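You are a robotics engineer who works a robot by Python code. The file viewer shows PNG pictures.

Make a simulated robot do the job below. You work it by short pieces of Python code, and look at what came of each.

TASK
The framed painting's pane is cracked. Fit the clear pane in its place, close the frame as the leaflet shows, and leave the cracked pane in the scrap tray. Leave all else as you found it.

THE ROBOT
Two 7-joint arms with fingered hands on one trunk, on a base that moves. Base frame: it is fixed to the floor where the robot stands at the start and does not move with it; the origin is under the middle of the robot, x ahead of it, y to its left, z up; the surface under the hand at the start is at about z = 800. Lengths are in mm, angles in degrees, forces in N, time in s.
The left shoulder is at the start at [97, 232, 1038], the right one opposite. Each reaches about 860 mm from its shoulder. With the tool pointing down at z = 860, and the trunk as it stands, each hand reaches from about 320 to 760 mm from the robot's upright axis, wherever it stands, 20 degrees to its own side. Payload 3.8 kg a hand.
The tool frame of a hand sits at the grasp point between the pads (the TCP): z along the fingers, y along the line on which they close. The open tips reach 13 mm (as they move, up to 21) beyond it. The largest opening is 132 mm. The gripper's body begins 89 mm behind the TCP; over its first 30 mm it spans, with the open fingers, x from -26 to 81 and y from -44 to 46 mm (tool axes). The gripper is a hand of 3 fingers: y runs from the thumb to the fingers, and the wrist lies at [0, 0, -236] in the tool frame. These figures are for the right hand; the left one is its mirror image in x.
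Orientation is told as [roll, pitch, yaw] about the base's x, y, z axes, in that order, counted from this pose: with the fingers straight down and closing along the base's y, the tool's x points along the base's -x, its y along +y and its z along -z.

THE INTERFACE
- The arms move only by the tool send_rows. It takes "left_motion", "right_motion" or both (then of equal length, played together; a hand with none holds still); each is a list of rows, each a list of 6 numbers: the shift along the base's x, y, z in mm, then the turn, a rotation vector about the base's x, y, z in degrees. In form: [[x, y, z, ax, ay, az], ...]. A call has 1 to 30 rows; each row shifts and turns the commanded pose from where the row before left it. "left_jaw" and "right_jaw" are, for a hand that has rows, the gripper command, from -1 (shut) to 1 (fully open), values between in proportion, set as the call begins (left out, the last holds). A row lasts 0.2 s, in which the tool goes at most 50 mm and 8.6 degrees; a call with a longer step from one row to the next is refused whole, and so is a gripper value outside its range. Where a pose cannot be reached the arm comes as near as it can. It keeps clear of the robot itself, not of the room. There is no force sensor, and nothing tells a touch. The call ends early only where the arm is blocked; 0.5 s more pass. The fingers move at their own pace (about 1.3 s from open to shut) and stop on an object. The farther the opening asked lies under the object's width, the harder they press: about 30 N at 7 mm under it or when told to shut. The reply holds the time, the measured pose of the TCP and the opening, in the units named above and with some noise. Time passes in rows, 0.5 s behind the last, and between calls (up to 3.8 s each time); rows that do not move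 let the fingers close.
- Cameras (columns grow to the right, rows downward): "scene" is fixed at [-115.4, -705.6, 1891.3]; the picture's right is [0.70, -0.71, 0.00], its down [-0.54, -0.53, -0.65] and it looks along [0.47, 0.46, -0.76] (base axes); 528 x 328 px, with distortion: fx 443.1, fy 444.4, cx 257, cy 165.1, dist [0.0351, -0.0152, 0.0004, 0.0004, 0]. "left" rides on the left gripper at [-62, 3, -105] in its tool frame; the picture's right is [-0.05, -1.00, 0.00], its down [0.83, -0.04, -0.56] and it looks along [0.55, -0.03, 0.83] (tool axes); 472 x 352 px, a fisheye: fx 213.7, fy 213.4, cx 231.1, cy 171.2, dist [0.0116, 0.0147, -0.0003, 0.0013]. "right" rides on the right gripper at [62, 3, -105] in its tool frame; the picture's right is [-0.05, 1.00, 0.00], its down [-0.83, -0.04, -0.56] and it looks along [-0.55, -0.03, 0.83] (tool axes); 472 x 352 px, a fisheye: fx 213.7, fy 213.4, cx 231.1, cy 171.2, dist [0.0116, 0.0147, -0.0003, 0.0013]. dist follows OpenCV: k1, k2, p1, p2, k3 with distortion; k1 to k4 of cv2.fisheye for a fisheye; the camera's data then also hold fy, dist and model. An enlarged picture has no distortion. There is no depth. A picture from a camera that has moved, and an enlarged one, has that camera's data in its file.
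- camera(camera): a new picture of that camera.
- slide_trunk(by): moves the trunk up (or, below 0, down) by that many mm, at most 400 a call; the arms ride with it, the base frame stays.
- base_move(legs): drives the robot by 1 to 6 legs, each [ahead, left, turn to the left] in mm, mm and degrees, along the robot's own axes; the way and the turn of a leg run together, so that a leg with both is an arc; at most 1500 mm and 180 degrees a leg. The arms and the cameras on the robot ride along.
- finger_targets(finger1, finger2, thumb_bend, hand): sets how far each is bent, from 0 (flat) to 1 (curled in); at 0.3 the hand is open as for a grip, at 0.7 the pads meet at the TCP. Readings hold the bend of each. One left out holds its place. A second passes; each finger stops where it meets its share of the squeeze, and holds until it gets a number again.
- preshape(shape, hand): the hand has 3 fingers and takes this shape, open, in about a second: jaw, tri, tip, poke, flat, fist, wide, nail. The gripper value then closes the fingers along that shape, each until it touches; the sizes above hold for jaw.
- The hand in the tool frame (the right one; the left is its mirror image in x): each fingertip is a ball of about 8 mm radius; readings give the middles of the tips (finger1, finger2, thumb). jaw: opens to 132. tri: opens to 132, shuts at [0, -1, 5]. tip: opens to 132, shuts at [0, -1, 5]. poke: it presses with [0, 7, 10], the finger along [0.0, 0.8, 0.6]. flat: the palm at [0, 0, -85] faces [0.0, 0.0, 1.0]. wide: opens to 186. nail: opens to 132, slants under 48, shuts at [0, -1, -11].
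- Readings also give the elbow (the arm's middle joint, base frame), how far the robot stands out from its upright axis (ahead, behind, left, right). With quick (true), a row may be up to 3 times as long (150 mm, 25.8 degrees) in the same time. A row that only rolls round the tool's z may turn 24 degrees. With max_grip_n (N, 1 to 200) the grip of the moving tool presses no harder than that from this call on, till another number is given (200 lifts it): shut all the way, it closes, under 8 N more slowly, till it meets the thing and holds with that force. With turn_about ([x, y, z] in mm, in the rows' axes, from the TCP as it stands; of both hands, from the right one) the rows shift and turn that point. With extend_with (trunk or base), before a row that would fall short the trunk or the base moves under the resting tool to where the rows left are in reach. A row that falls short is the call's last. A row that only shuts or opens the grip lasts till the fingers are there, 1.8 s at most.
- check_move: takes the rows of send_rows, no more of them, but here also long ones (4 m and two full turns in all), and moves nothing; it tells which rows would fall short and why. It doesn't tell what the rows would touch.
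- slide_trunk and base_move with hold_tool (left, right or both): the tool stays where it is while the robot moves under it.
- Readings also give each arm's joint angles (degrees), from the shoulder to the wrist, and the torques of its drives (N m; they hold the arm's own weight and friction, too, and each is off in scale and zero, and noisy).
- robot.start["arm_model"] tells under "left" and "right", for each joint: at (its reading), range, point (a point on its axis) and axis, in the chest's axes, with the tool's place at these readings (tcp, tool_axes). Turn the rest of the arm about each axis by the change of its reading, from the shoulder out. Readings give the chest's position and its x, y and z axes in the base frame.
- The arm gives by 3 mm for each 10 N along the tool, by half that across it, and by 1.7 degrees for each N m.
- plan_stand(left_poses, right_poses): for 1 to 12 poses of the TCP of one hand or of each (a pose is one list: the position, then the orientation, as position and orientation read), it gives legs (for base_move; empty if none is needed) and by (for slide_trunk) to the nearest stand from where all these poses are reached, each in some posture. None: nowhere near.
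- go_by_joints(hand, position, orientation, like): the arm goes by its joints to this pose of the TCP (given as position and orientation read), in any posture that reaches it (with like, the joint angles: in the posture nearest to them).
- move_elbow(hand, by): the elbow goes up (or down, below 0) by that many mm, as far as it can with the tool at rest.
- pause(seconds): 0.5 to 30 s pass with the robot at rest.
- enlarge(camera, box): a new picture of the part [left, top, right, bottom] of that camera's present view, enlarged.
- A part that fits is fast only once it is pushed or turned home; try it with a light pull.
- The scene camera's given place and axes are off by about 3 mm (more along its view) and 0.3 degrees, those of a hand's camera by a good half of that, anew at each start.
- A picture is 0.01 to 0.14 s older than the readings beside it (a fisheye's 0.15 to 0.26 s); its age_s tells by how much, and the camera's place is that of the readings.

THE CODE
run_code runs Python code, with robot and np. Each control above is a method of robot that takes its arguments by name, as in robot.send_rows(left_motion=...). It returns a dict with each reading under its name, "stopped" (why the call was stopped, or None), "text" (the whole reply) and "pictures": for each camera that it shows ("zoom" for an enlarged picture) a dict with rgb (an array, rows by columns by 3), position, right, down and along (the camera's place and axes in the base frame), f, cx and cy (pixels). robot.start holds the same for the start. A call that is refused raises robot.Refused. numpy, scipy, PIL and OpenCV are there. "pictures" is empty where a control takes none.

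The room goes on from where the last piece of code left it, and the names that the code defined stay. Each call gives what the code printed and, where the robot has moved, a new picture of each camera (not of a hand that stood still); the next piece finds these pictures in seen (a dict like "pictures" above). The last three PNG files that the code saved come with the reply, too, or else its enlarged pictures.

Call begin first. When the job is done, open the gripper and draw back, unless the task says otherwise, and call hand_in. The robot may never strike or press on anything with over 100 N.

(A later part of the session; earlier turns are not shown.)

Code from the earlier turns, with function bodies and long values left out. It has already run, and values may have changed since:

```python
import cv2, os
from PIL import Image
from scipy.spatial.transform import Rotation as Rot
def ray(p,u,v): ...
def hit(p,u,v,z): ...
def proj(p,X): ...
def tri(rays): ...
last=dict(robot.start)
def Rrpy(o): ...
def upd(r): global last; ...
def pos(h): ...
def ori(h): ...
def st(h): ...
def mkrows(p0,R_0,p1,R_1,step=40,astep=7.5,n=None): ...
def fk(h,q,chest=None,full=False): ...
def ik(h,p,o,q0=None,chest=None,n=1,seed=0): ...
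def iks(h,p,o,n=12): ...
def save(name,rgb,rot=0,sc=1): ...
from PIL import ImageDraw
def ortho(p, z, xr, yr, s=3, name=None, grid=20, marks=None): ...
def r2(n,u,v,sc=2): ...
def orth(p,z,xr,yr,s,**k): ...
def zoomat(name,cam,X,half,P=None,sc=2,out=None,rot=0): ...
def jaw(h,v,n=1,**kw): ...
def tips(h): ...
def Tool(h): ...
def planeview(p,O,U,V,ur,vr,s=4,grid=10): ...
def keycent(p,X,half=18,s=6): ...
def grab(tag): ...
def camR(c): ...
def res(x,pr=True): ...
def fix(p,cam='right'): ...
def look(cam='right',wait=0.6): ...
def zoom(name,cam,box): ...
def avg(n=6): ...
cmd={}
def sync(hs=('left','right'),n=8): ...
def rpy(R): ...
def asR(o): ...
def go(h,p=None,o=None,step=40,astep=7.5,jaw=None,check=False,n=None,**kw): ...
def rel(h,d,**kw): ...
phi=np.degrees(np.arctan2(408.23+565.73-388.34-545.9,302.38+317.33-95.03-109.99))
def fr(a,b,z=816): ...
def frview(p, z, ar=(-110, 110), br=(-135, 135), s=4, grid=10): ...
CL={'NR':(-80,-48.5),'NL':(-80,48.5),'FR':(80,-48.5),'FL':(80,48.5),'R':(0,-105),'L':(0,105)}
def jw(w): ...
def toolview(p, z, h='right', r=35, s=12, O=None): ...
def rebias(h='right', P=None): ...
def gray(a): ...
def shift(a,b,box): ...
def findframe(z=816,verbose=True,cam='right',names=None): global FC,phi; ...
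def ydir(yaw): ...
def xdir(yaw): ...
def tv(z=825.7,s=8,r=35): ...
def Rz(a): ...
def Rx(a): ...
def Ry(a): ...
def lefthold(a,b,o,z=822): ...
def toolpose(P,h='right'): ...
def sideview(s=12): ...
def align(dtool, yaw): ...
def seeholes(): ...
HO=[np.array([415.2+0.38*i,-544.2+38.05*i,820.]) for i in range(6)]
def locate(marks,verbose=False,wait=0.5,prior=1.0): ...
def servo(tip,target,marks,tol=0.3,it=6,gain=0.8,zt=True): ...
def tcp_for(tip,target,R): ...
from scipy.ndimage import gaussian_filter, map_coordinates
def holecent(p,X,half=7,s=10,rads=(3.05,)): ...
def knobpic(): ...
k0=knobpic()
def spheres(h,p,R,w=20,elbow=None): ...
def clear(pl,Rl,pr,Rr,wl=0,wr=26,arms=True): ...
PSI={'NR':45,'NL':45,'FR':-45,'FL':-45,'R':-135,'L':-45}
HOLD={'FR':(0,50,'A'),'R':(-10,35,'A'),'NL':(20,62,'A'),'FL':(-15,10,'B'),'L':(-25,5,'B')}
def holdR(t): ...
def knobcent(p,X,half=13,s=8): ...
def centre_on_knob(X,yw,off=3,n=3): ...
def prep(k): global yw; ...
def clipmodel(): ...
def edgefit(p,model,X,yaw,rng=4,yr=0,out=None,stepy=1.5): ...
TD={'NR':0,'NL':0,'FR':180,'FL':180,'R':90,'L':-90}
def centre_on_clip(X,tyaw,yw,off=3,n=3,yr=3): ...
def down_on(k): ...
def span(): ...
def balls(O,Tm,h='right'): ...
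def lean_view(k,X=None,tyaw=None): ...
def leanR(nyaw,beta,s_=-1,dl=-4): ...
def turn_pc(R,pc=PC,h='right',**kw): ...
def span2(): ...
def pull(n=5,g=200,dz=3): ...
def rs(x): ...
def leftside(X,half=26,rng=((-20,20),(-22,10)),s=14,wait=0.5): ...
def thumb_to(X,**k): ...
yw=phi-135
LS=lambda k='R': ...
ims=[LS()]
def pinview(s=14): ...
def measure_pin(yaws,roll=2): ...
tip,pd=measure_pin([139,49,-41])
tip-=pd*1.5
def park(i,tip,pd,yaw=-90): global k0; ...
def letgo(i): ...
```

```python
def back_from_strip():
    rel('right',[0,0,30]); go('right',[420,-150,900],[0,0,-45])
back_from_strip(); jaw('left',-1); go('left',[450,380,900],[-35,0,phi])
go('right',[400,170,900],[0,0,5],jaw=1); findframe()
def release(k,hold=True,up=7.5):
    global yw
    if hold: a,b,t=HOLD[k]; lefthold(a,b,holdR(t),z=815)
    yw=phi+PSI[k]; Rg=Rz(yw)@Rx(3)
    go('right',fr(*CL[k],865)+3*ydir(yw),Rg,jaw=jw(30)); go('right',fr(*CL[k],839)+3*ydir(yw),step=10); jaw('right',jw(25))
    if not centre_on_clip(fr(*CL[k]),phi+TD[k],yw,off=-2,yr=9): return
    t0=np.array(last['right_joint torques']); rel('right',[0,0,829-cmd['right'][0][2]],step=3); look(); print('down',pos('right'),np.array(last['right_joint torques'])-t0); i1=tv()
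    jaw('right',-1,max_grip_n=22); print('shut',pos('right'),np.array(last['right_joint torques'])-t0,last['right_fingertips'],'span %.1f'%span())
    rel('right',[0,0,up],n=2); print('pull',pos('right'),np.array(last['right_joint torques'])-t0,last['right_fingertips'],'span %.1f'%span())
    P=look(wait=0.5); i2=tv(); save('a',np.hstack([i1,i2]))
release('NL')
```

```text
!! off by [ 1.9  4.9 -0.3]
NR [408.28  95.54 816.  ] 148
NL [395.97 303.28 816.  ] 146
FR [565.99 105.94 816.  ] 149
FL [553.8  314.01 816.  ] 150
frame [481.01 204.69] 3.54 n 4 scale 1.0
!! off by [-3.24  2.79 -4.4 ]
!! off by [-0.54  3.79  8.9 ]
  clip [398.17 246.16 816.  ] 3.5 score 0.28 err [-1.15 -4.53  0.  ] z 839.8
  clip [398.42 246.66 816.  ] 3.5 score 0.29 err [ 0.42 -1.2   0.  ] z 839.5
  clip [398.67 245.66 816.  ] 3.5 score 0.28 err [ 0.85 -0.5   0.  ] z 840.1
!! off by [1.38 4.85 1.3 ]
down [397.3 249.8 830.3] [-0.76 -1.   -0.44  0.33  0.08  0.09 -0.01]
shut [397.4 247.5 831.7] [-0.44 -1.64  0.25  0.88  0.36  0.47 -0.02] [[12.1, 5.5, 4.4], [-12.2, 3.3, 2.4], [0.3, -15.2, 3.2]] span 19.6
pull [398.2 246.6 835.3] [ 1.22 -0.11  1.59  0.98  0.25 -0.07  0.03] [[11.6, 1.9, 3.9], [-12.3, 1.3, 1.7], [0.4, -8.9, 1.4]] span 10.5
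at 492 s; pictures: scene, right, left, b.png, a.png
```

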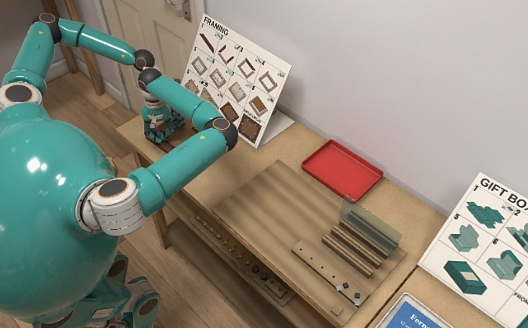

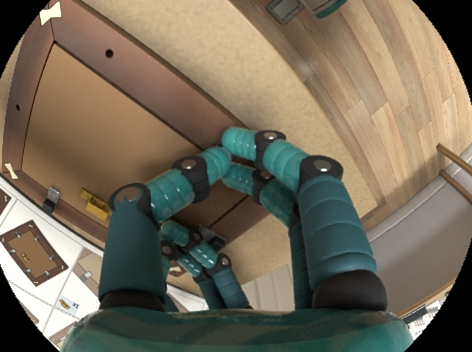

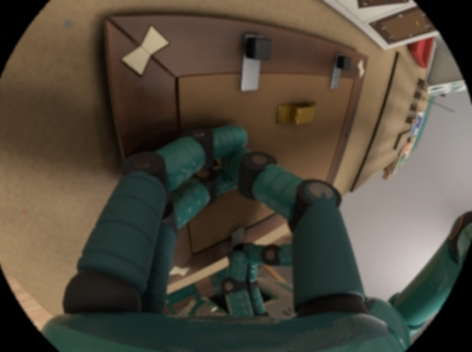

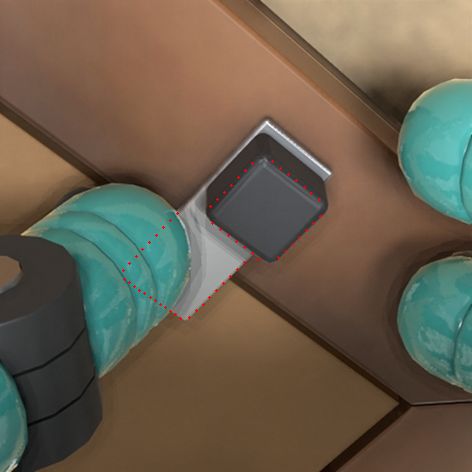

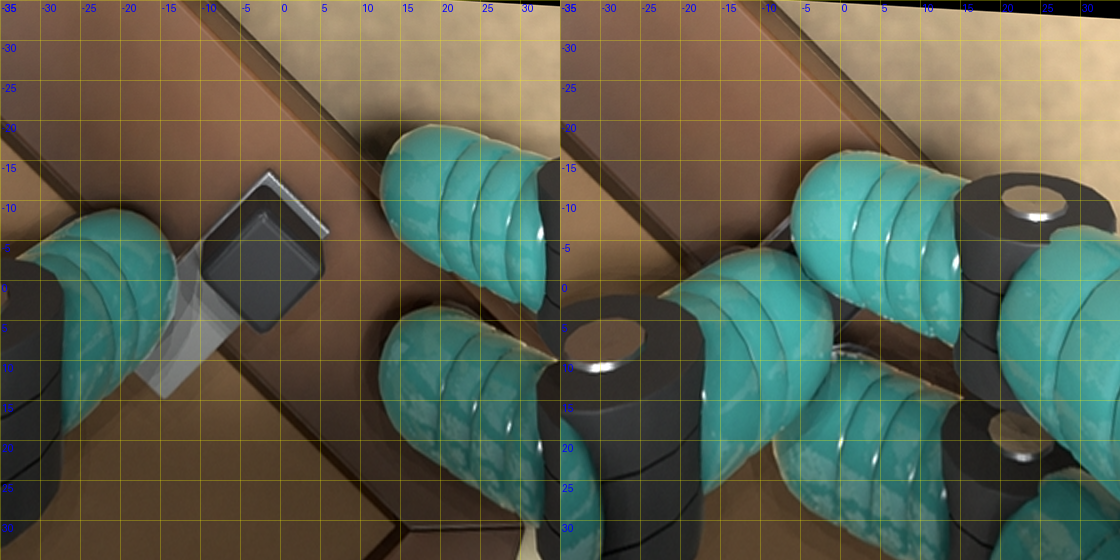

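```python
print(np.array(last['right_joint torques']))
jaw('right',jw(28)); rel('right',[0,0,5]); look(); rebias(); print(cmd['right'][0])
def lightgrip(X,tyaw,yw,g=10,zs=816,yr=9,roll=2.5,off=1):
    Rg=Rz(yw)@Rx(roll)
    go('right',np.r_[X[:2],zs+23]-off*ydir(yw),Rg,step=10)
    if not centre_on_clip(np.r_[X[:2],zs],tyaw,yw,off=off,yr=yr): return False
    t0=np.array(last['right_joint torques']); rel('right',[0,0,zs+14-cmd['right'][0][2]],step=3); look(); print('down',pos('right'),np.array(last['right_joint torques'])-t0); i1=tv(zs+9.6)
    jaw('right',-1,max_grip_n=g); print('shut',pos('right'),np.array(last['right_joint torques'])-t0,last['right_fingertips'],'span %.1f'%span())
    rel('right',[0,0,5],n=2); print('pull',pos('right'),np.array(last['right_joint torques'])-t0,last['right_fingertips'],'span %.1f'%span())
    i2=tv(zs+13.6); save('a',np.hstack([i1,i2])); return span()>16
print(lightgrip(fr(*CL['NL']),phi,yw))
```

```text
[11.76  5.16  4.99  0.87  0.09  0.29  0.08]
[397.06 247.98 842.74]
  clip [396.67 246.91 816.  ] 0.5 score 0.32 err [ 0.4  -1.98  0.  ] z 840.3
  clip [398.17 246.66 816.  ] 0.5 score 0.35 err [-1.11  0.02  0.  ] z 840.2
  clip [398.17 245.66 816.  ] 0.5 score 0.34 err [0.05 0.17 0.  ] z 839.6
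down [399.9 244.5 829.7] [-1.03 -0.91 -0.59  0.12  0.06 -0.12 -0.01]
shut [400.  244.4 829.8] [-0.78 -0.69 -0.71  0.11  0.06  0.19  0.03] [[12.1, 6.2, 5.0], [-12.1, 5.3, 3.9], [0.7, -22.3, 3.8]] span 28.1
pull [398.4 245.  834. ] [ 0.2   0.6   0.12 -0.61 -0.11  0.03  0.04] [[11.4, 4.1, 4.3], [-11.3, 4.3, 4.2], [-0.5, -17.3, 2.8]] span 21.5
True
at 504 s; pictures: scene, right, b.png, a.png
```

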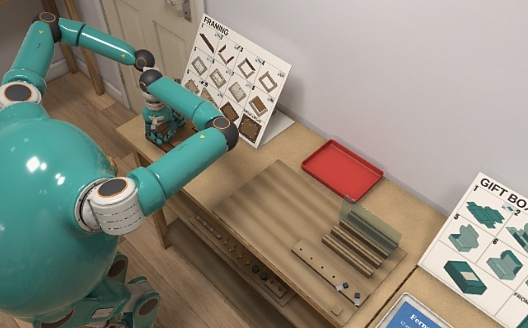

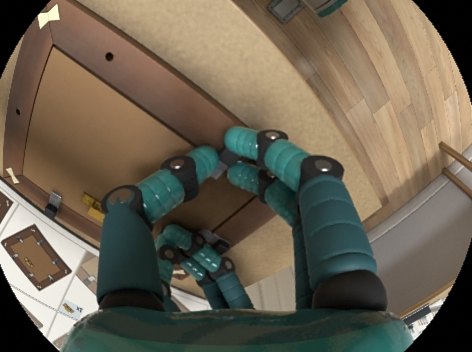

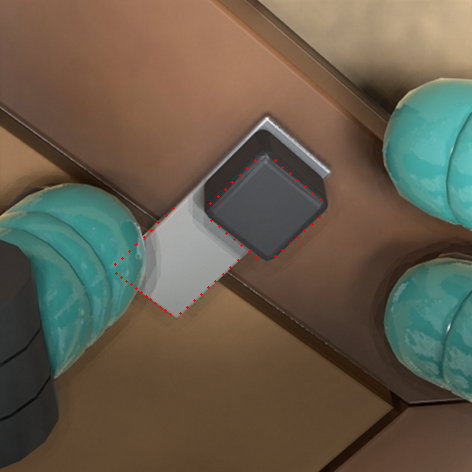

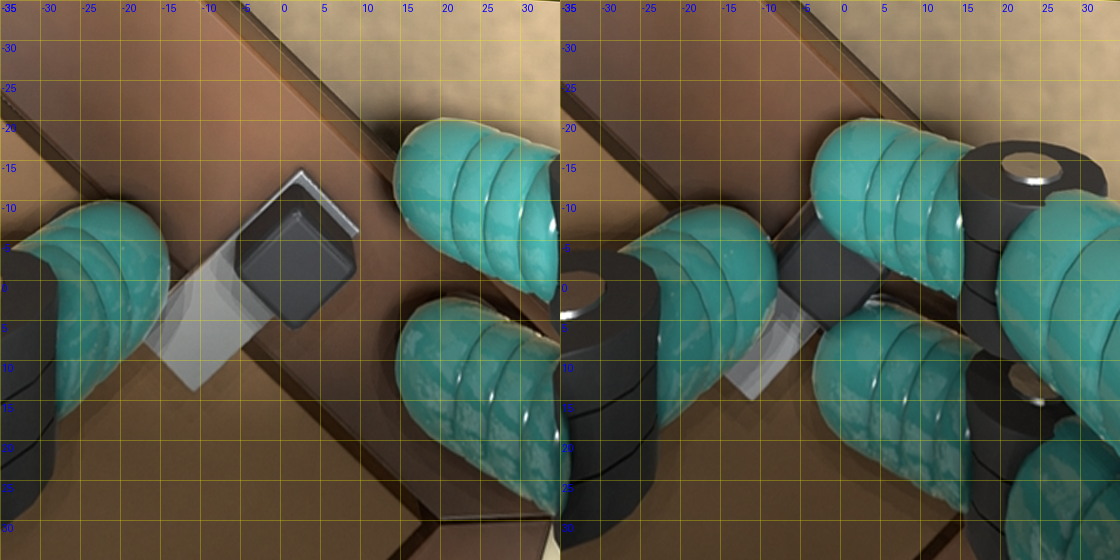

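```python
def left_observe():
    rel('left',[0,0,30],step=8); rel('left',[0,30,30]); look('left'); cmd['left']=[pos('left'),Rrpy(ori('left'))]
    go('left',[470,290,905],[0,20,45],jaw=1); go('left',[475,240,880],[0,38,93.5])
def lift_out():
    rel('right',[0,0,9],step=3); rel('right',[0,0,25],step=12); tips('right')
lift_out(); go('right',[480,100,870]); left_observe()
tip,pd=measure_pin([49,-41,-131]); tip-=pd*1.5; tips('right')
if park(2,tip,pd): letgo(2)
```

```text
right jaw w 8.6 bend [0.72, 0.72, 0.64] [[11.4, 4.1, 4.3], [-11.3, 4.3, 4.2], [-0.5, -17.3, 2.8]]
49 [ 1.6  18.75  0.12]
-41 [-0.3  19.75 -0.16]
-131 [ 0.7  22.   -0.06]
tip [-0.73  0.58 20.74] dir [-0.05  0.14  1.  ] bias 1.16
right jaw w 5.4 bend [0.72, 0.72, 0.64] [[12.1, 3.5, 6.1], [-11.3, 4.3, 4.2], [0.9, -17.5, 3.7]]
  err [-0.5   0.86 -0.14] n 2 res 0.12 cmd-O [-0.52  0.85  0.36]
  err [0.24 0.3  0.39] n 2 res 0.02 cmd-O [-0.2   0.97  0.77]
  err [0.27 0.23 0.6 ] n 2 res 0.01 cmd-O [0.03 1.15 1.3 ]
  err [-0.33 -0.28 -0.47] n 2 res 0.06 cmd-O [-0.33  0.81  0.71]
  err [-0.55  0.86 -0.54] n 2 res 0.06 cmd-O [-0.84  1.74  0.26]
  err [-0.02  0.11 -0.62] n 2 res 0.06 cmd-O [-0.74  1.67 -0.25]
[-0.59  0.15  0.91] knob [2.91 2.09] [5.05, 17.99, 4.24, -1.66, 0.21, -0.26, 0.02]
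[-0.36  0.36 -0.85] knob [3.83 4.17] [4.89, 16.87, 4.13, -1.86, 0.28, 0.0, 0.01]
[-0.65  0.17 -3.59] knob [4.57 4.27] [4.94, 17.65, 4.0, -1.63, 0.21, -0.2, 0.04]
clip shifted
at 538 s; pictures: scene, right, left, a.png, b.png
```

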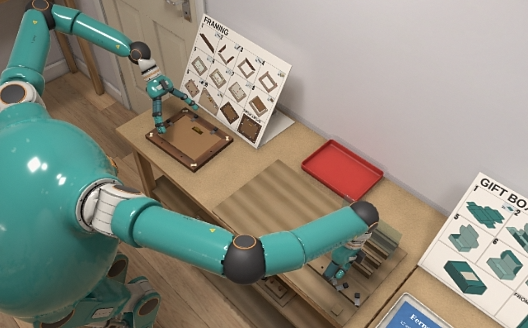

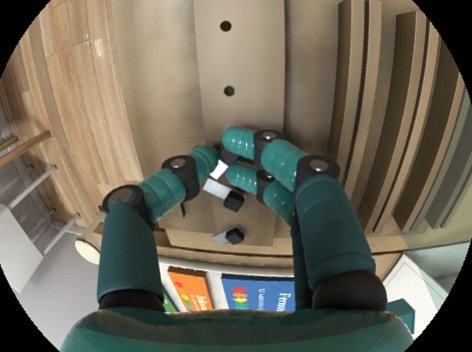

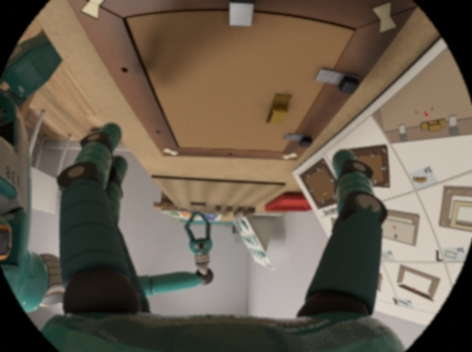

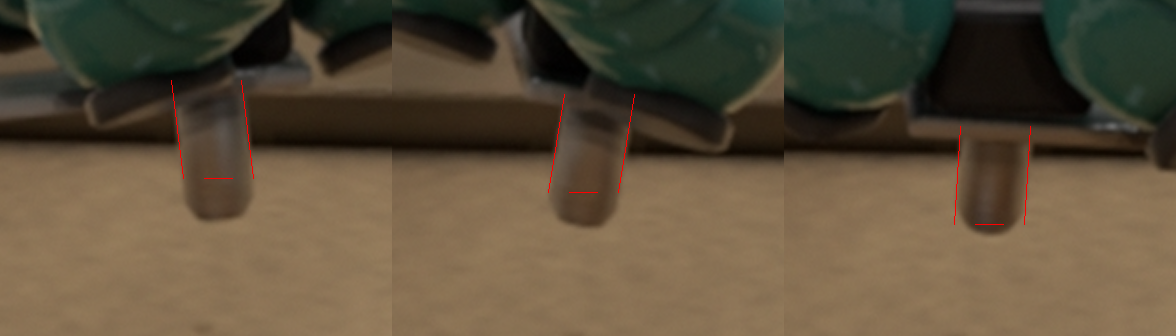

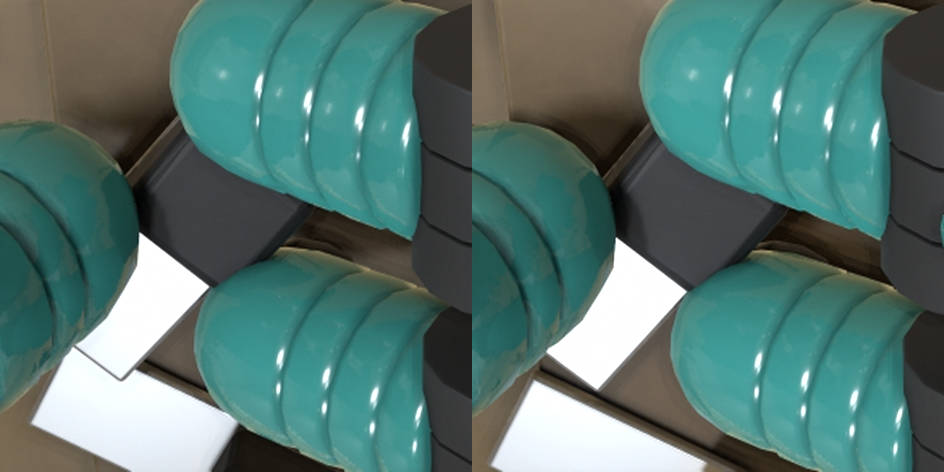

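```python
letgo(2); os.rename('b.png','c.png')
back_from_strip(); jaw('left',-1); go('left',[450,380,900],[-35,0,phi])
go('right',[400,170,900],[0,0,5],jaw=1); rebias(); findframe()
release('FR')
```

```text
NR [406.76  93.9  816.  ] 146
NL [393.8  300.58 816.  ] 139
FR [563.49 104.27 816.  ] 146
FL [551.33 311.19 816.  ] 149
frame [478.84 202.48] 3.6 n 4 scale 0.9952
!! off by [2.5  3.51 8.6 ]
  clip [565.73 160.36 816.  ] 182.1 score 0.39 err [-0.54  0.92  0.  ] z 840.0
  clip [564.98 161.11 816.  ] 182.1 score 0.39 err [ 0.12 -0.44  0.  ] z 841.3
down [566.9 163.8 831.7] [-1.36 -1.61 -0.93 -0.3  -0.05  0.29  0.  ]
shut [566.9 162.7 830. ] [-0.53 -0.31 -0.01  0.26 -0.17  0.98  0.04] [[12.2, 3.2, 3.9], [-11.8, 4.0, 2.9], [0.2, -16.5, 2.7]] span 20.1
pull [567.  164.4 835.7] [ 1.54 -0.71  0.76  0.05  0.06  0.15 -0.05] [[12.4, 1.4, 3.4], [-11.6, 1.9, 3.6], [-0.3, -8.1, 1.3]] span 9.8
at 572 s; pictures: scene, right, left, c.png, b.png, a.png
```

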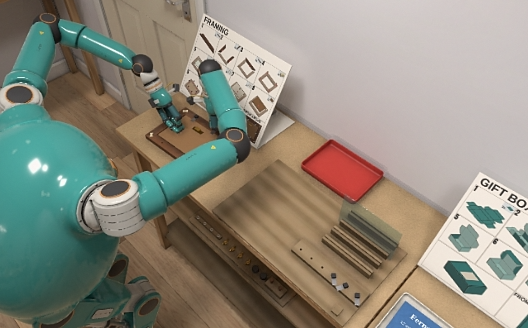

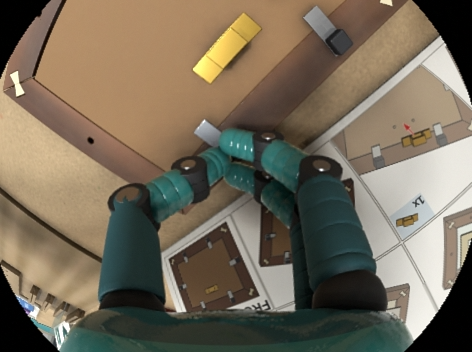

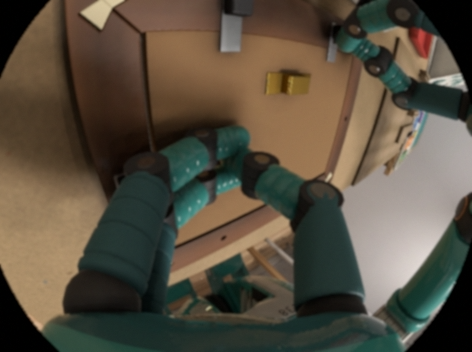

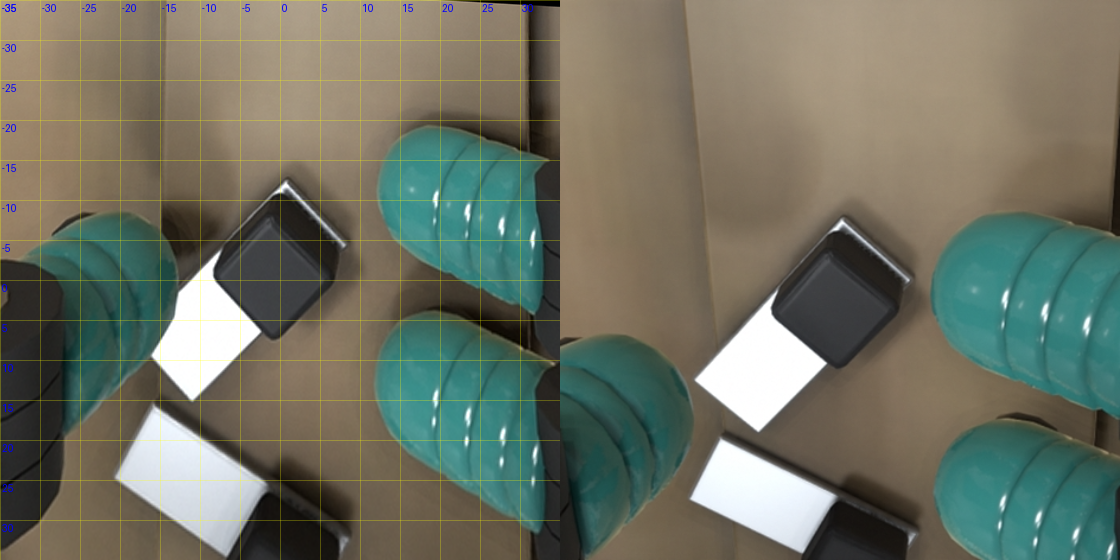

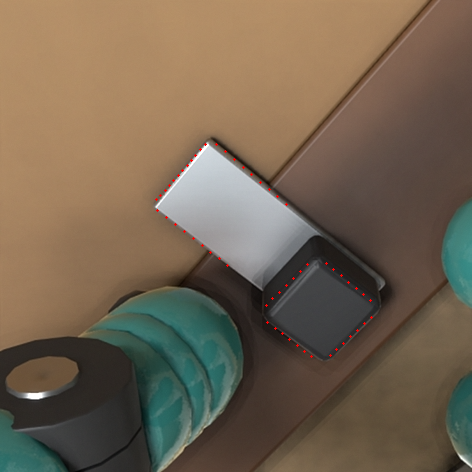

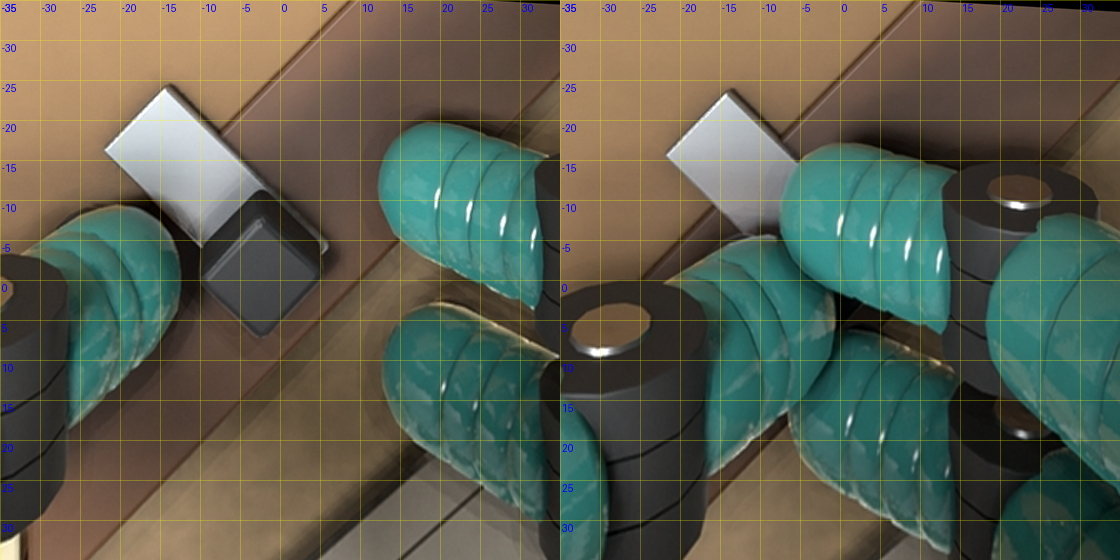

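```python
def lightgrip(X,tyaw,yw,g=10,zs=816,yr=9,roll=2,off=-1,dz=14.3):
    Rg=Rz(yw)@Rx(roll)
    go('right',np.r_[X[:2],zs+23]-off*ydir(yw),Rg,step=10)
    if not centre_on_clip(np.r_[X[:2],zs],tyaw,yw,off=off,yr=yr): return False
    t0=np.array(last['right_joint torques']); rel('right',[0,0,zs+dz-cmd['right'][0][2]],step=3); look(); print('down',pos('right'),np.array(last['right_joint torques'])-t0); i1=tv(zs+9.6)
    jaw('right',-1,max_grip_n=g); print('shut',pos('right'),np.array(last['right_joint torques'])-t0,last['right_fingertips'],'span %.1f'%span())
    rel('right',[0,0,5],n=2); print('pull',pos('right'),np.array(last['right_joint torques'])-t0,last['right_fingertips'],'span %.1f'%span())
    look(); i2=tv(zs+13.6); save('a',np.hstack([i1,i2])); return span()>17
jaw('right',jw(27)); rel('right',[0,0,4])
print(lightgrip(fr(*CL['FR']),phi+180,yw))
```

```text
clip [565.23 160.36 816.  ] 183.6 score 0.39 err [1.74 1.75 0.  ] z 839.3
  clip [564.73 161.36 816.  ] 183.6 score 0.39 err [0.04 0.51 0.  ] z 839.2
down [568.  161.9 830.9] [-0.09 -1.11 -0.3  -0.29 -0.07  0.04  0.01]
shut [567.7 161.6 830.5] [ 0.36 -0.52  0.22 -0.38 -0.13  0.57 -0.04] [[12.8, 4.6, 4.8], [-11.7, 5.0, 3.8], [-0.7, -16.3, 4.3]] span 21.1
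pull [566.9 162.5 837.2] [-0.31 -0.53 -0.49 -1.06 -0.09 -0.46 -0.04] [[11.5, 2.6, 3.4], [-13.0, 1.7, 3.2], [0.3, -10.1, 1.9]] span 12.2
False
at 581 s; pictures: scene, right, b.png, a.png
```

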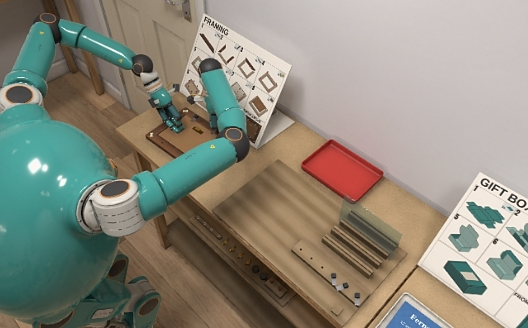

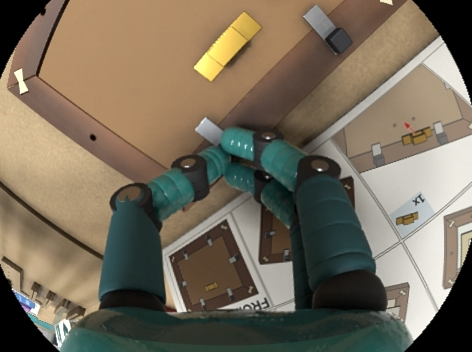

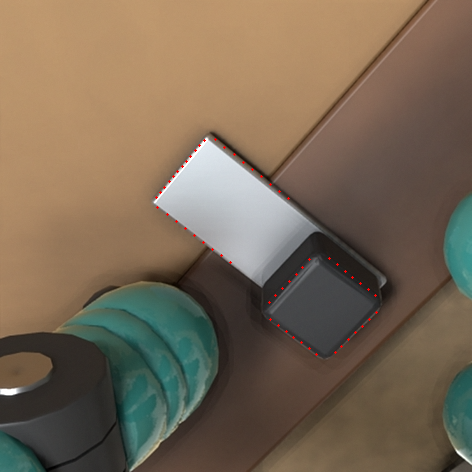

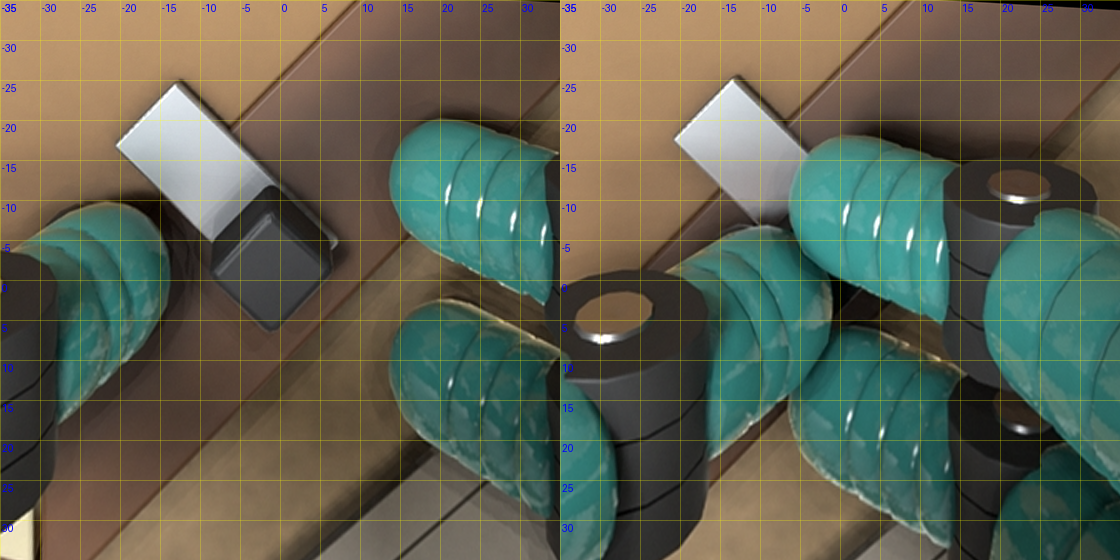

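```python
def tug(k,g=200,z=828,up=9,n=1,roll=3,twist=0,off=-2):
    Rg=Rz(yw)@Rx(roll); jaw('right',jw(30))
    go('right',fr(*CL[k],839)-off*ydir(yw),Rg,step=10); jaw('right',jw(24))
    if not centre_on_clip(fr(*CL[k]),phi+TD[k],yw,off=off,yr=9): return
    t0=np.array(last['right_joint torques']); rel('right',[0,0,z-cmd['right'][0][2]],step=4); print('down',pos('right'),np.array(last['right_joint torques'])-t0)
    jaw('right',-1,max_grip_n=g); print('shut',pos('right'),np.array(last['right_joint torques'])-t0,last['right_fingertips'],'span %.1f'%span())
    go('right',cmd['right'][0]+[0,0,up],Rz(twist)@Rg,n=n); print('pull',pos('right'),np.array(last['right_joint torques'])-t0,last['right_fingertips'],'span %.1f'%span())
    P=look(wait=0.5); print('span %.1f'%span(),np.array(last['right_joint torques'])-t0); save('a',tv())
rel('right',[0,0,3]); tug('FR')
```

```text
clip [564.48 161.36 816.  ] 183.6 score 0.39 err [1.36 0.71 0.  ] z 840.4
  clip [565.73 159.86 816.  ] 182.1 score 0.33 err [-0.96  0.38  0.  ] z 840.2
  clip [565.23 159.36 816.  ] 183.6 score 0.39 err [1.12 0.68 0.  ] z 840.4
down [566.8 163.  831.5] [-1.75 -1.41 -0.9  -0.51  0.24  0.1  -0.01]
shut [566.3 161.7 830.9] [-0.4  -0.19  0.18 -0.05 -0.08  0.93  0.  ] [[12.0, 2.7, 3.3], [-11.4, 4.8, 4.1], [-0.1, -14.8, 1.7]] span 18.6
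pull [567.6 163.1 833.8] [ 2.38  0.01  1.57 -0.24  0.16  0.1  -0.07] [[12.2, 0.7, 3.3], [-12.1, 2.5, 2.5], [0.3, -9.4, 0.4]] span 11.0
span 11.0 [ 2.6  -0.3   1.65  0.02  0.06  0.45 -0.06]
at 591 s; pictures: scene, right, b.png, a.png
```

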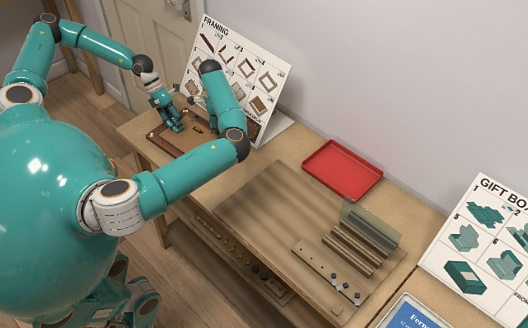

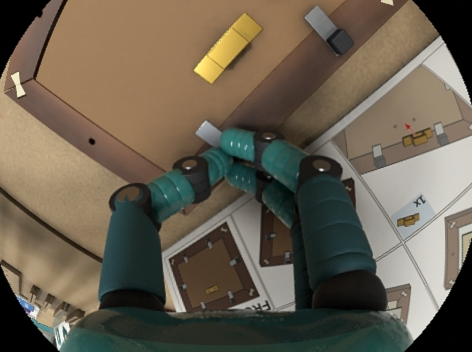

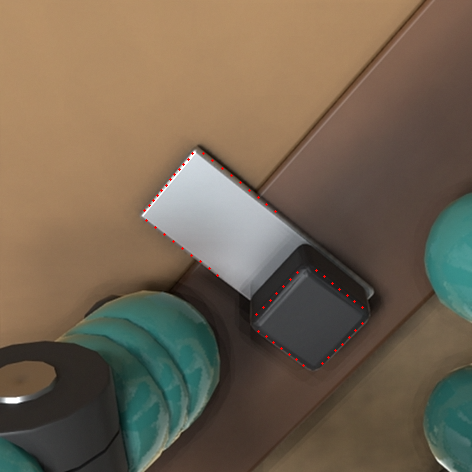

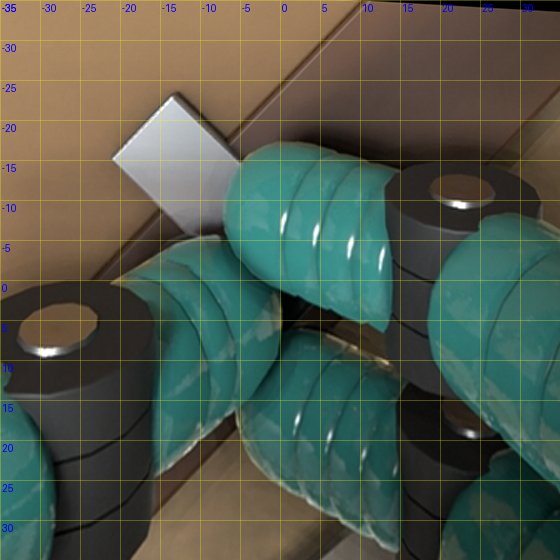

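```python
t0=np.array(last['right_joint torques'])-[2.6,-0.3,1.65,0.02,0.06,0.45,-0.06]
ims=[]
for i in range(4):
    rel('right',[0,0,1.5]); print(cmd['right'][0][2].round(1),pos('right'),np.array(last['right_joint torques'])-t0,last['right_fingertips'],'span %.1f'%span())
    ims.append(tv(s=5))
    if (np.array(last['right_joint torques'])-t0)[0]<1: break
save('a',np.hstack(ims))
```

```text
838.5 [566.2 163.5 837. ] [3.23 0.35 2.08 0.65 0.07 0.46 0.01] [[12.2, 0.7, 3.3], [-12.1, 2.5, 2.5], [0.3, -9.4, 0.4]] span 11.0
840.0 [566.9 163.2 841. ] [ 1.    0.28  0.56 -1.07 -0.08  0.24 -0.08] [[12.2, 0.7, 3.3], [-12.1, 2.5, 2.5], [0.3, -9.4, 0.4]] span 11.0
at 592 s; pictures: scene, right, a.png
```

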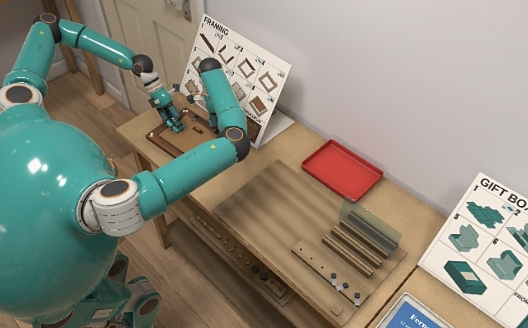

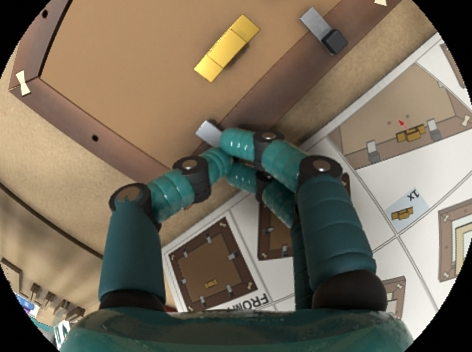

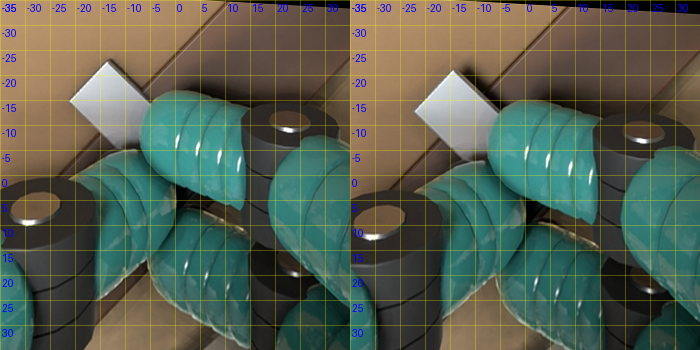

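```python
k0=knobpic(); rel('right',[0,0,7],step=2); look(); k1=knobpic(); rel('right',[0,0,20],step=8); tips('right'); 
go('right',[480,100,872],step=25); k2=knobpic(); save('c',np.hstack([k0,k1,k2])); left_observe()
tip,pd=measure_pin([139,49,-41]); tips('right')
```

```text
right jaw w 6.0 bend [0.73, 0.72, 0.67] [[12.2, 0.7, 3.3], [-12.1, 2.5, 2.5], [0.5, -9.4, 0.7]]
139 [ 4.   19.25  0.12]
49 [ 5.2  19.25  0.3 ]
!! off by [4.7 0.8 1.6]
-41 [ 5.1  18.75  0.3 ]
tip [ 8764.75 -8823.72    20.23] dir [4.62 5.07 1.  ] bias 12432.32
right jaw w 6.0 bend [0.73, 0.72, 0.67] [[12.0, 1.2, 2.0], [-12.1, 2.5, 2.5], [0.5, -9.4, 0.7]]
at 613 s; pictures: scene, right, left, c.png, a.png
```

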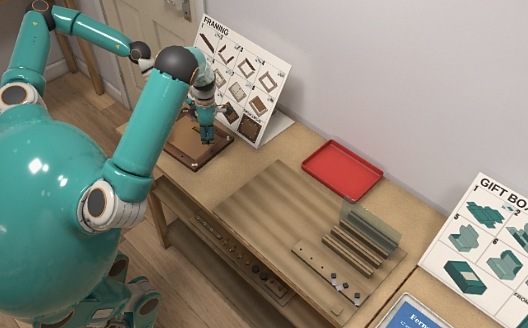

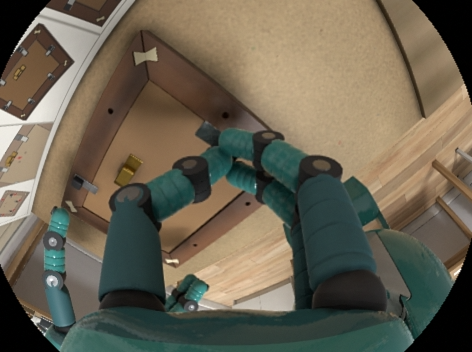

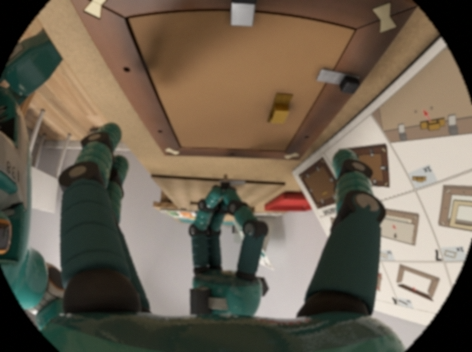

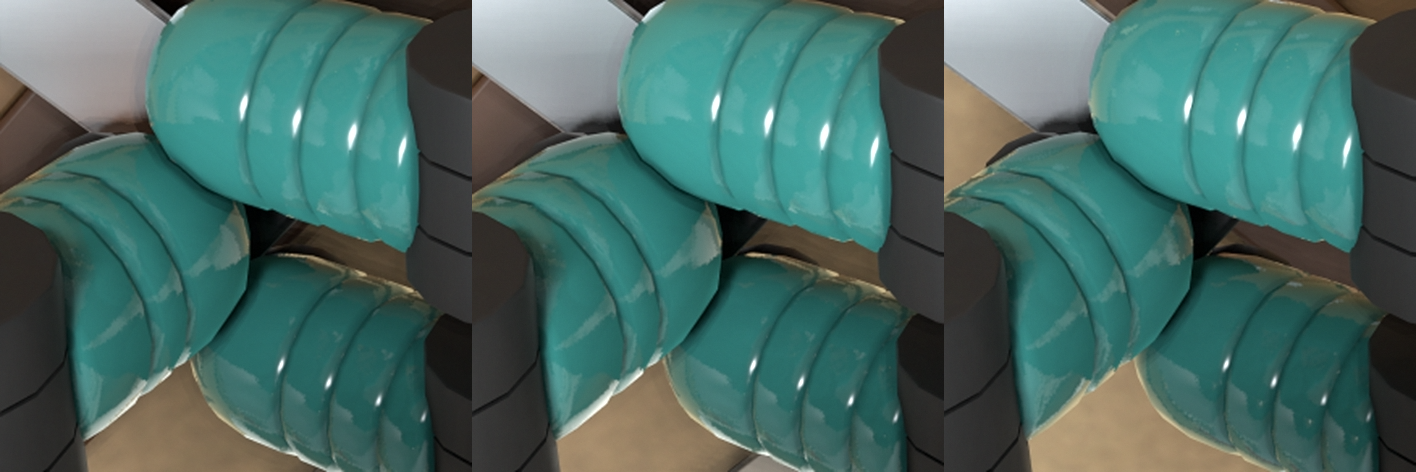

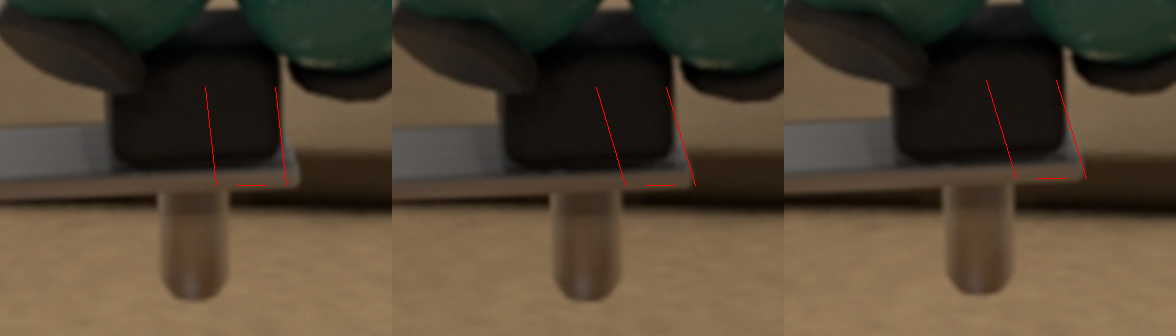

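```python
st('right'); print(last['text'][:300])
_go=go
def go(h,p=None,o=None,**kw):
    r=_go(h,p,o,**kw)
    if kw.get('check'): return r
    ea=np.linalg.norm(Rot.from_matrix(Rrpy(ori(h))@cmd[h][1].T).as_rotvec(degrees=True))
    if 'short' in r['text'] or ea>6:
        print([l for l in r['text'].split('\n') if 'short' in l], 'angle err',ea); cmd[h]=[pos(h),Rrpy(ori(h))]; raise RuntimeError('fell short')
    return r
cmd['right']=[pos('right'),Rrpy(ori('right'))]
go('right',None,Rz(10)@cmd['right'][1]); st('right')
```

```text
right [484.7 100.8 873.5] [  2.2  -0.7 139.1] w 6.0 J [163.3, 28.5, -146.3, 98.2, 157.1, -45.4, 172.9] elb [321.1, -37.6, 1307.7]
t: 613.4
left_position: [475.9, 241.7, 881.3]
left_orientation: [-0.1, 38.2, 93.3]
left_width: 131.9
left_shape: jaw
left_bend: [0.3, 0.3, 0.3]
left_fingertips: [[-11.6, 74.6, 5.5], [11.8, 72.8, 5.5], [0.1, -75.6, 4.4]]
left_joint angles: [123.6, 78.9, -102.4, 116.0, -54.4, 38.0, 46.4]
left_joint to
right [484.9 101.  873.7] [  2.2  -0.8 149.1] w 6.1 J [160.2, 32.2, -140.8, 98.3, 147.8, -47.7, 170.2] elb [330.6, -58.9, 1299.8]
at 614 s; pictures: scene, right
```

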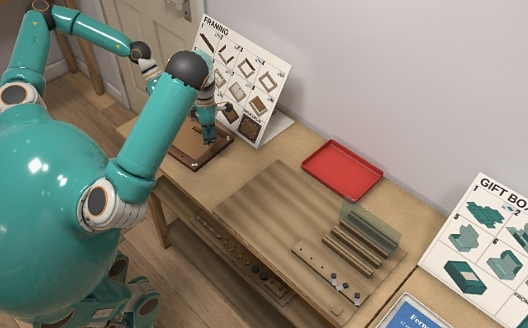

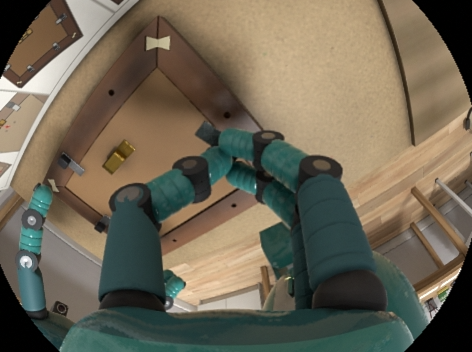

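```python
go('right',None,Rz(-131)@Rx(2)); go('right',None,Rz(-41)@Rx(2)); st('right')
upd(robot.move_elbow(hand='right',by=1100-last['right_elbow'][2])); st('right'); rebias()
def yawto(y_,roll=2,p=None):
    y0=rpy(cmd['right'][1])[2]; j7=last['right_joint angles'][6]
    d=min([(y_-y0+180)%360-180+k_ for k_ in(-360,0,360)],key=lambda d:abs(j7-d)+ (0 if abs(d)<=180 else 40))
    n=int(np.ceil(abs(d)/100)) or 1; p0=cmd['right'][0].copy(); p=p0 if p is None else np.array(p,float)
    for i in range(1,n+1): go('right',p0+(p-p0)*i/n,Rz(y0+d*i/n)@Rx(roll))
def pinview(s=14):
    PR=look('right'); O,Tm=toolpose(PR); PL=look('left',0)
    b=zoomat('t2','left',O+[0,0,-20],22,PL)
    d=O-np.array(b['position']); d[2]=0; d/=np.linalg.norm(d); U=np.array([d[1],-d[0],0])
    im=planeview(b,O,U,[0,0,-1],(-14,14),(6,36),s,0).astype(float)
    bg=np.median(im[-3*s:].reshape(-1,3),0); D=gaussian_filter(np.abs(np.log((im+8)/(bg+8))).sum(2),1.5)
    gD=np.gradient(D,axis=1); gV=np.gradient(D,axis=0); best=(-9,); sq=lambda e: np.sign(e)*np.sqrt(np.abs(e))
    S_=lambda G_,r,u: map_coordinates(G_,[r,(u+14)*s],order=1)
    for zt in np.arange(19,32,0.25):
        zs=np.linspace(zt-6,zt-1.8,8); us=np.arange(-6,6,0.1)[:,None]
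        ub=us+np.linspace(-1.0,1.0,4); eb=-S_(gV,np.full(ub.shape,(zt-6)*s),ub)
        uu=us+np.linspace(-3,3,7); below=S_(D,np.full(uu.shape,(zt+1.5-6)*s),uu).mean(1)
        for t in np.arange(-0.3,0.31,0.02):
            uc=us+t*(zs-zt); rows=np.broadcast_to((zs-6)*s,uc.shape)
            sc=sq(S_(gD,rows,uc-2.5)).mean(1)+sq(-S_(gD,rows,uc+2.5)).mean(1)+sq(eb).mean(1)-below; i=sc.argmax()
            if sc[i]>best[0]: best=(sc[i],us[i,0],zt,t)
    _,u,zt,t=best; I=Image.fromarray(im.astype(np.uint8)); dr=ImageDraw.Draw(I)
    for sg in(-2.5,2.5): dr.line([((u+sg+14)*s,(zt-6)*s),((u+sg-7*t+14)*s,(zt-13)*s)],fill=(255,0,0))
    dr.line([((u+13)*s,(zt-6)*s),((u+15)*s,(zt-6)*s)],fill=(255,0,0))
    return np.array(I),Tm.T@U,Tm.T@np.array([0,0,-1.]),u,zt,t
def measure_pin(yaws,roll=2):
    R_=[]
    for y_ in yaws:
        yawto(y_,roll); R_.append(pinview()); print(y_,np.round(R_[-1][3:],2))
    save('a',np.hstack([r[0] for r in R_]))
    zt=np.median([r[4] for r in R_])-0.7; dn=np.mean([r[2] for r in R_],0)
    A=np.array([[r[1][0],r[1][1],1] for r in R_]); x=np.linalg.lstsq(A,np.array([r[3] for r in R_]),rcond=None)[0]; t=np.linalg.lstsq(A[:,:2],np.array([r[5] for r in R_]),rcond=None)[0]
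    tip=dn*zt+[x[0],x[1],0]; d=dn+[t[0],t[1],0]; print('tip',tip,'dir',d,'bias %.2f'%x[2]); return tip,d/np.linalg.norm(d)
go('right',[480,100,880])
tip,pd=measure_pin([139,49,-41]); tips('right')
```

```text
right [485.2 101.4 872.6] [  2.    0.1 -41.1] w 6.1 J [136.6, 50.5, -104.1, 103.6, 109.4, -67.1, 25.4] elb [372.2, -167.0, 1207.7]
right [485.2 101.6 873. ] [  2.    0.  -41.2] w 6.1 J [112.5, 49.7, -72.1, 103.5, 93.1, -89.4, 30.0] elb [394.0, -188.8, 1097.3]
139 [-0.8 28.5 -0.3]
49 [-0.9  28.5  -0.18]
-41 [ 0.1  28.   -0.24]
tip [-0.06 -1.62 27.79] dir [-0.1  -0.18  1.  ] bias -0.35
right jaw w 6.1 bend [0.74, 0.72, 0.67] [[11.7, 0.2, 1.8], [-12.1, 2.5, 2.5], [0.5, -9.4, 0.7]]
at 636 s; pictures: scene, right, a.png
```

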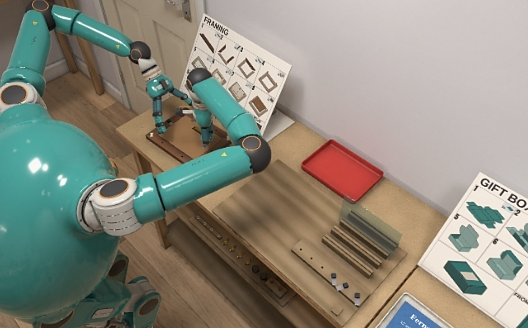

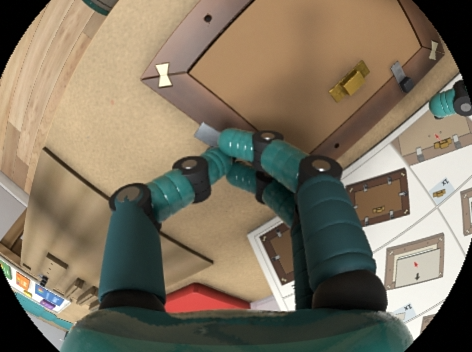

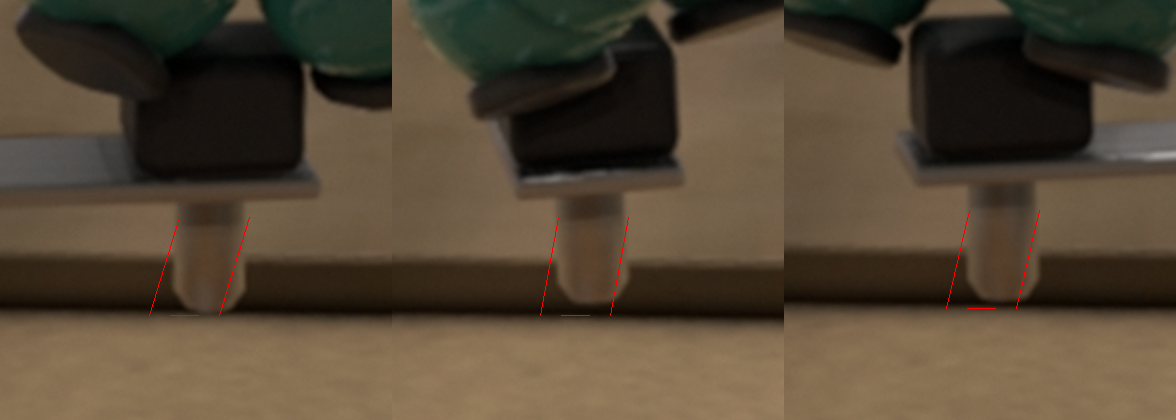

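```python
tip=np.array([-0.3,-1.9,27.1]); pd=np.array([0.037,-0.015,1])
def servo(tip,target,marks,tol=0.45,it=7,gain=0.6,zt=True):
    for i in range(it):
        O,Tm,n,e=locate(marks); err=np.array(target)-(O+Tm@tip); print('  err',err,'n',n,'res %.2f'%e)
        if (np.hypot(*err[:2])<tol and abs(err[2])<1.0) or i==it-1: return err
        rel('right',err*(gain if np.hypot(*err[:2])<1 else 0.8))
def park(i,tip,pd,yaw=-90,refs=None):
    global k0
    Rg=align(pd,yaw)
    yawto(yaw,p=[430,-150,895]); go('right',tcp_for(tip,HO[i]+[0,0,40],Rg),Rg)
    go('right',tcp_for(tip,HO[i]+[0,0,12],Rg),step=15); go('right',tcp_for(tip,HO[i]+[0,0,3.5],Rg),step=5)
    SMi=[(X,'hole') for j,X in enumerate(HO) if j>i] if refs is None else refs
    err=servo(tip,HO[i]+[0,0,3],SMi); k0=knobpic(); t0=np.array(last['right_joint torques'])
    if np.hypot(*err[:2])>0.9: print('not centred'); return False
    for dz in(-2.5,-2,-2,-2.5):
        rel('right',[0,0,dz]); O,Tm,n,e=locate(SMi); k1=knobpic(); sh=shift(k0,k1,(170,170,330,300)); dt=np.array(last['right_joint torques'])-t0; print(O+Tm@tip-HO[i],'knob',sh,dt)
        if np.linalg.norm(sh)>8 or dt[1]<-2.5: print('clip shifted'); save('b',np.hstack([k0,k1])); return False
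    return True
if park(3,tip,pd,yaw=-70): letgo(3)
P=look(); save('c',zoom('t','right',[131,0,331,200])['rgb'],0,2)
```

```text
err [ 1.14  0.72 -0.62] n 2 res 0.07
  err [ 0.01 -0.08  0.1 ] n 2 res 0.07
[-0.08  0.21  0.82] knob [0.02 0.01] [-0.08  0.67  0.11 -0.02  0.   -0.01  0.02]
[-0.21 -0.19 -0.84] knob [-0.04  0.  ] [-0.13 -0.33  0.11  0.88  0.22 -0.02  0.01]
[-0.26 -0.31 -2.88] knob [-0.02 -0.  ] [-0.16  0.32  0.12  0.42  0.11 -0.02  0.01]
[-0.01 -0.36 -5.74] knob [-0.08 -0.02] [ 0.02  0.62  0.06  0.2   0.04 -0.07  0.02]
at 651 s; pictures: scene, right, b.png, c.png
```

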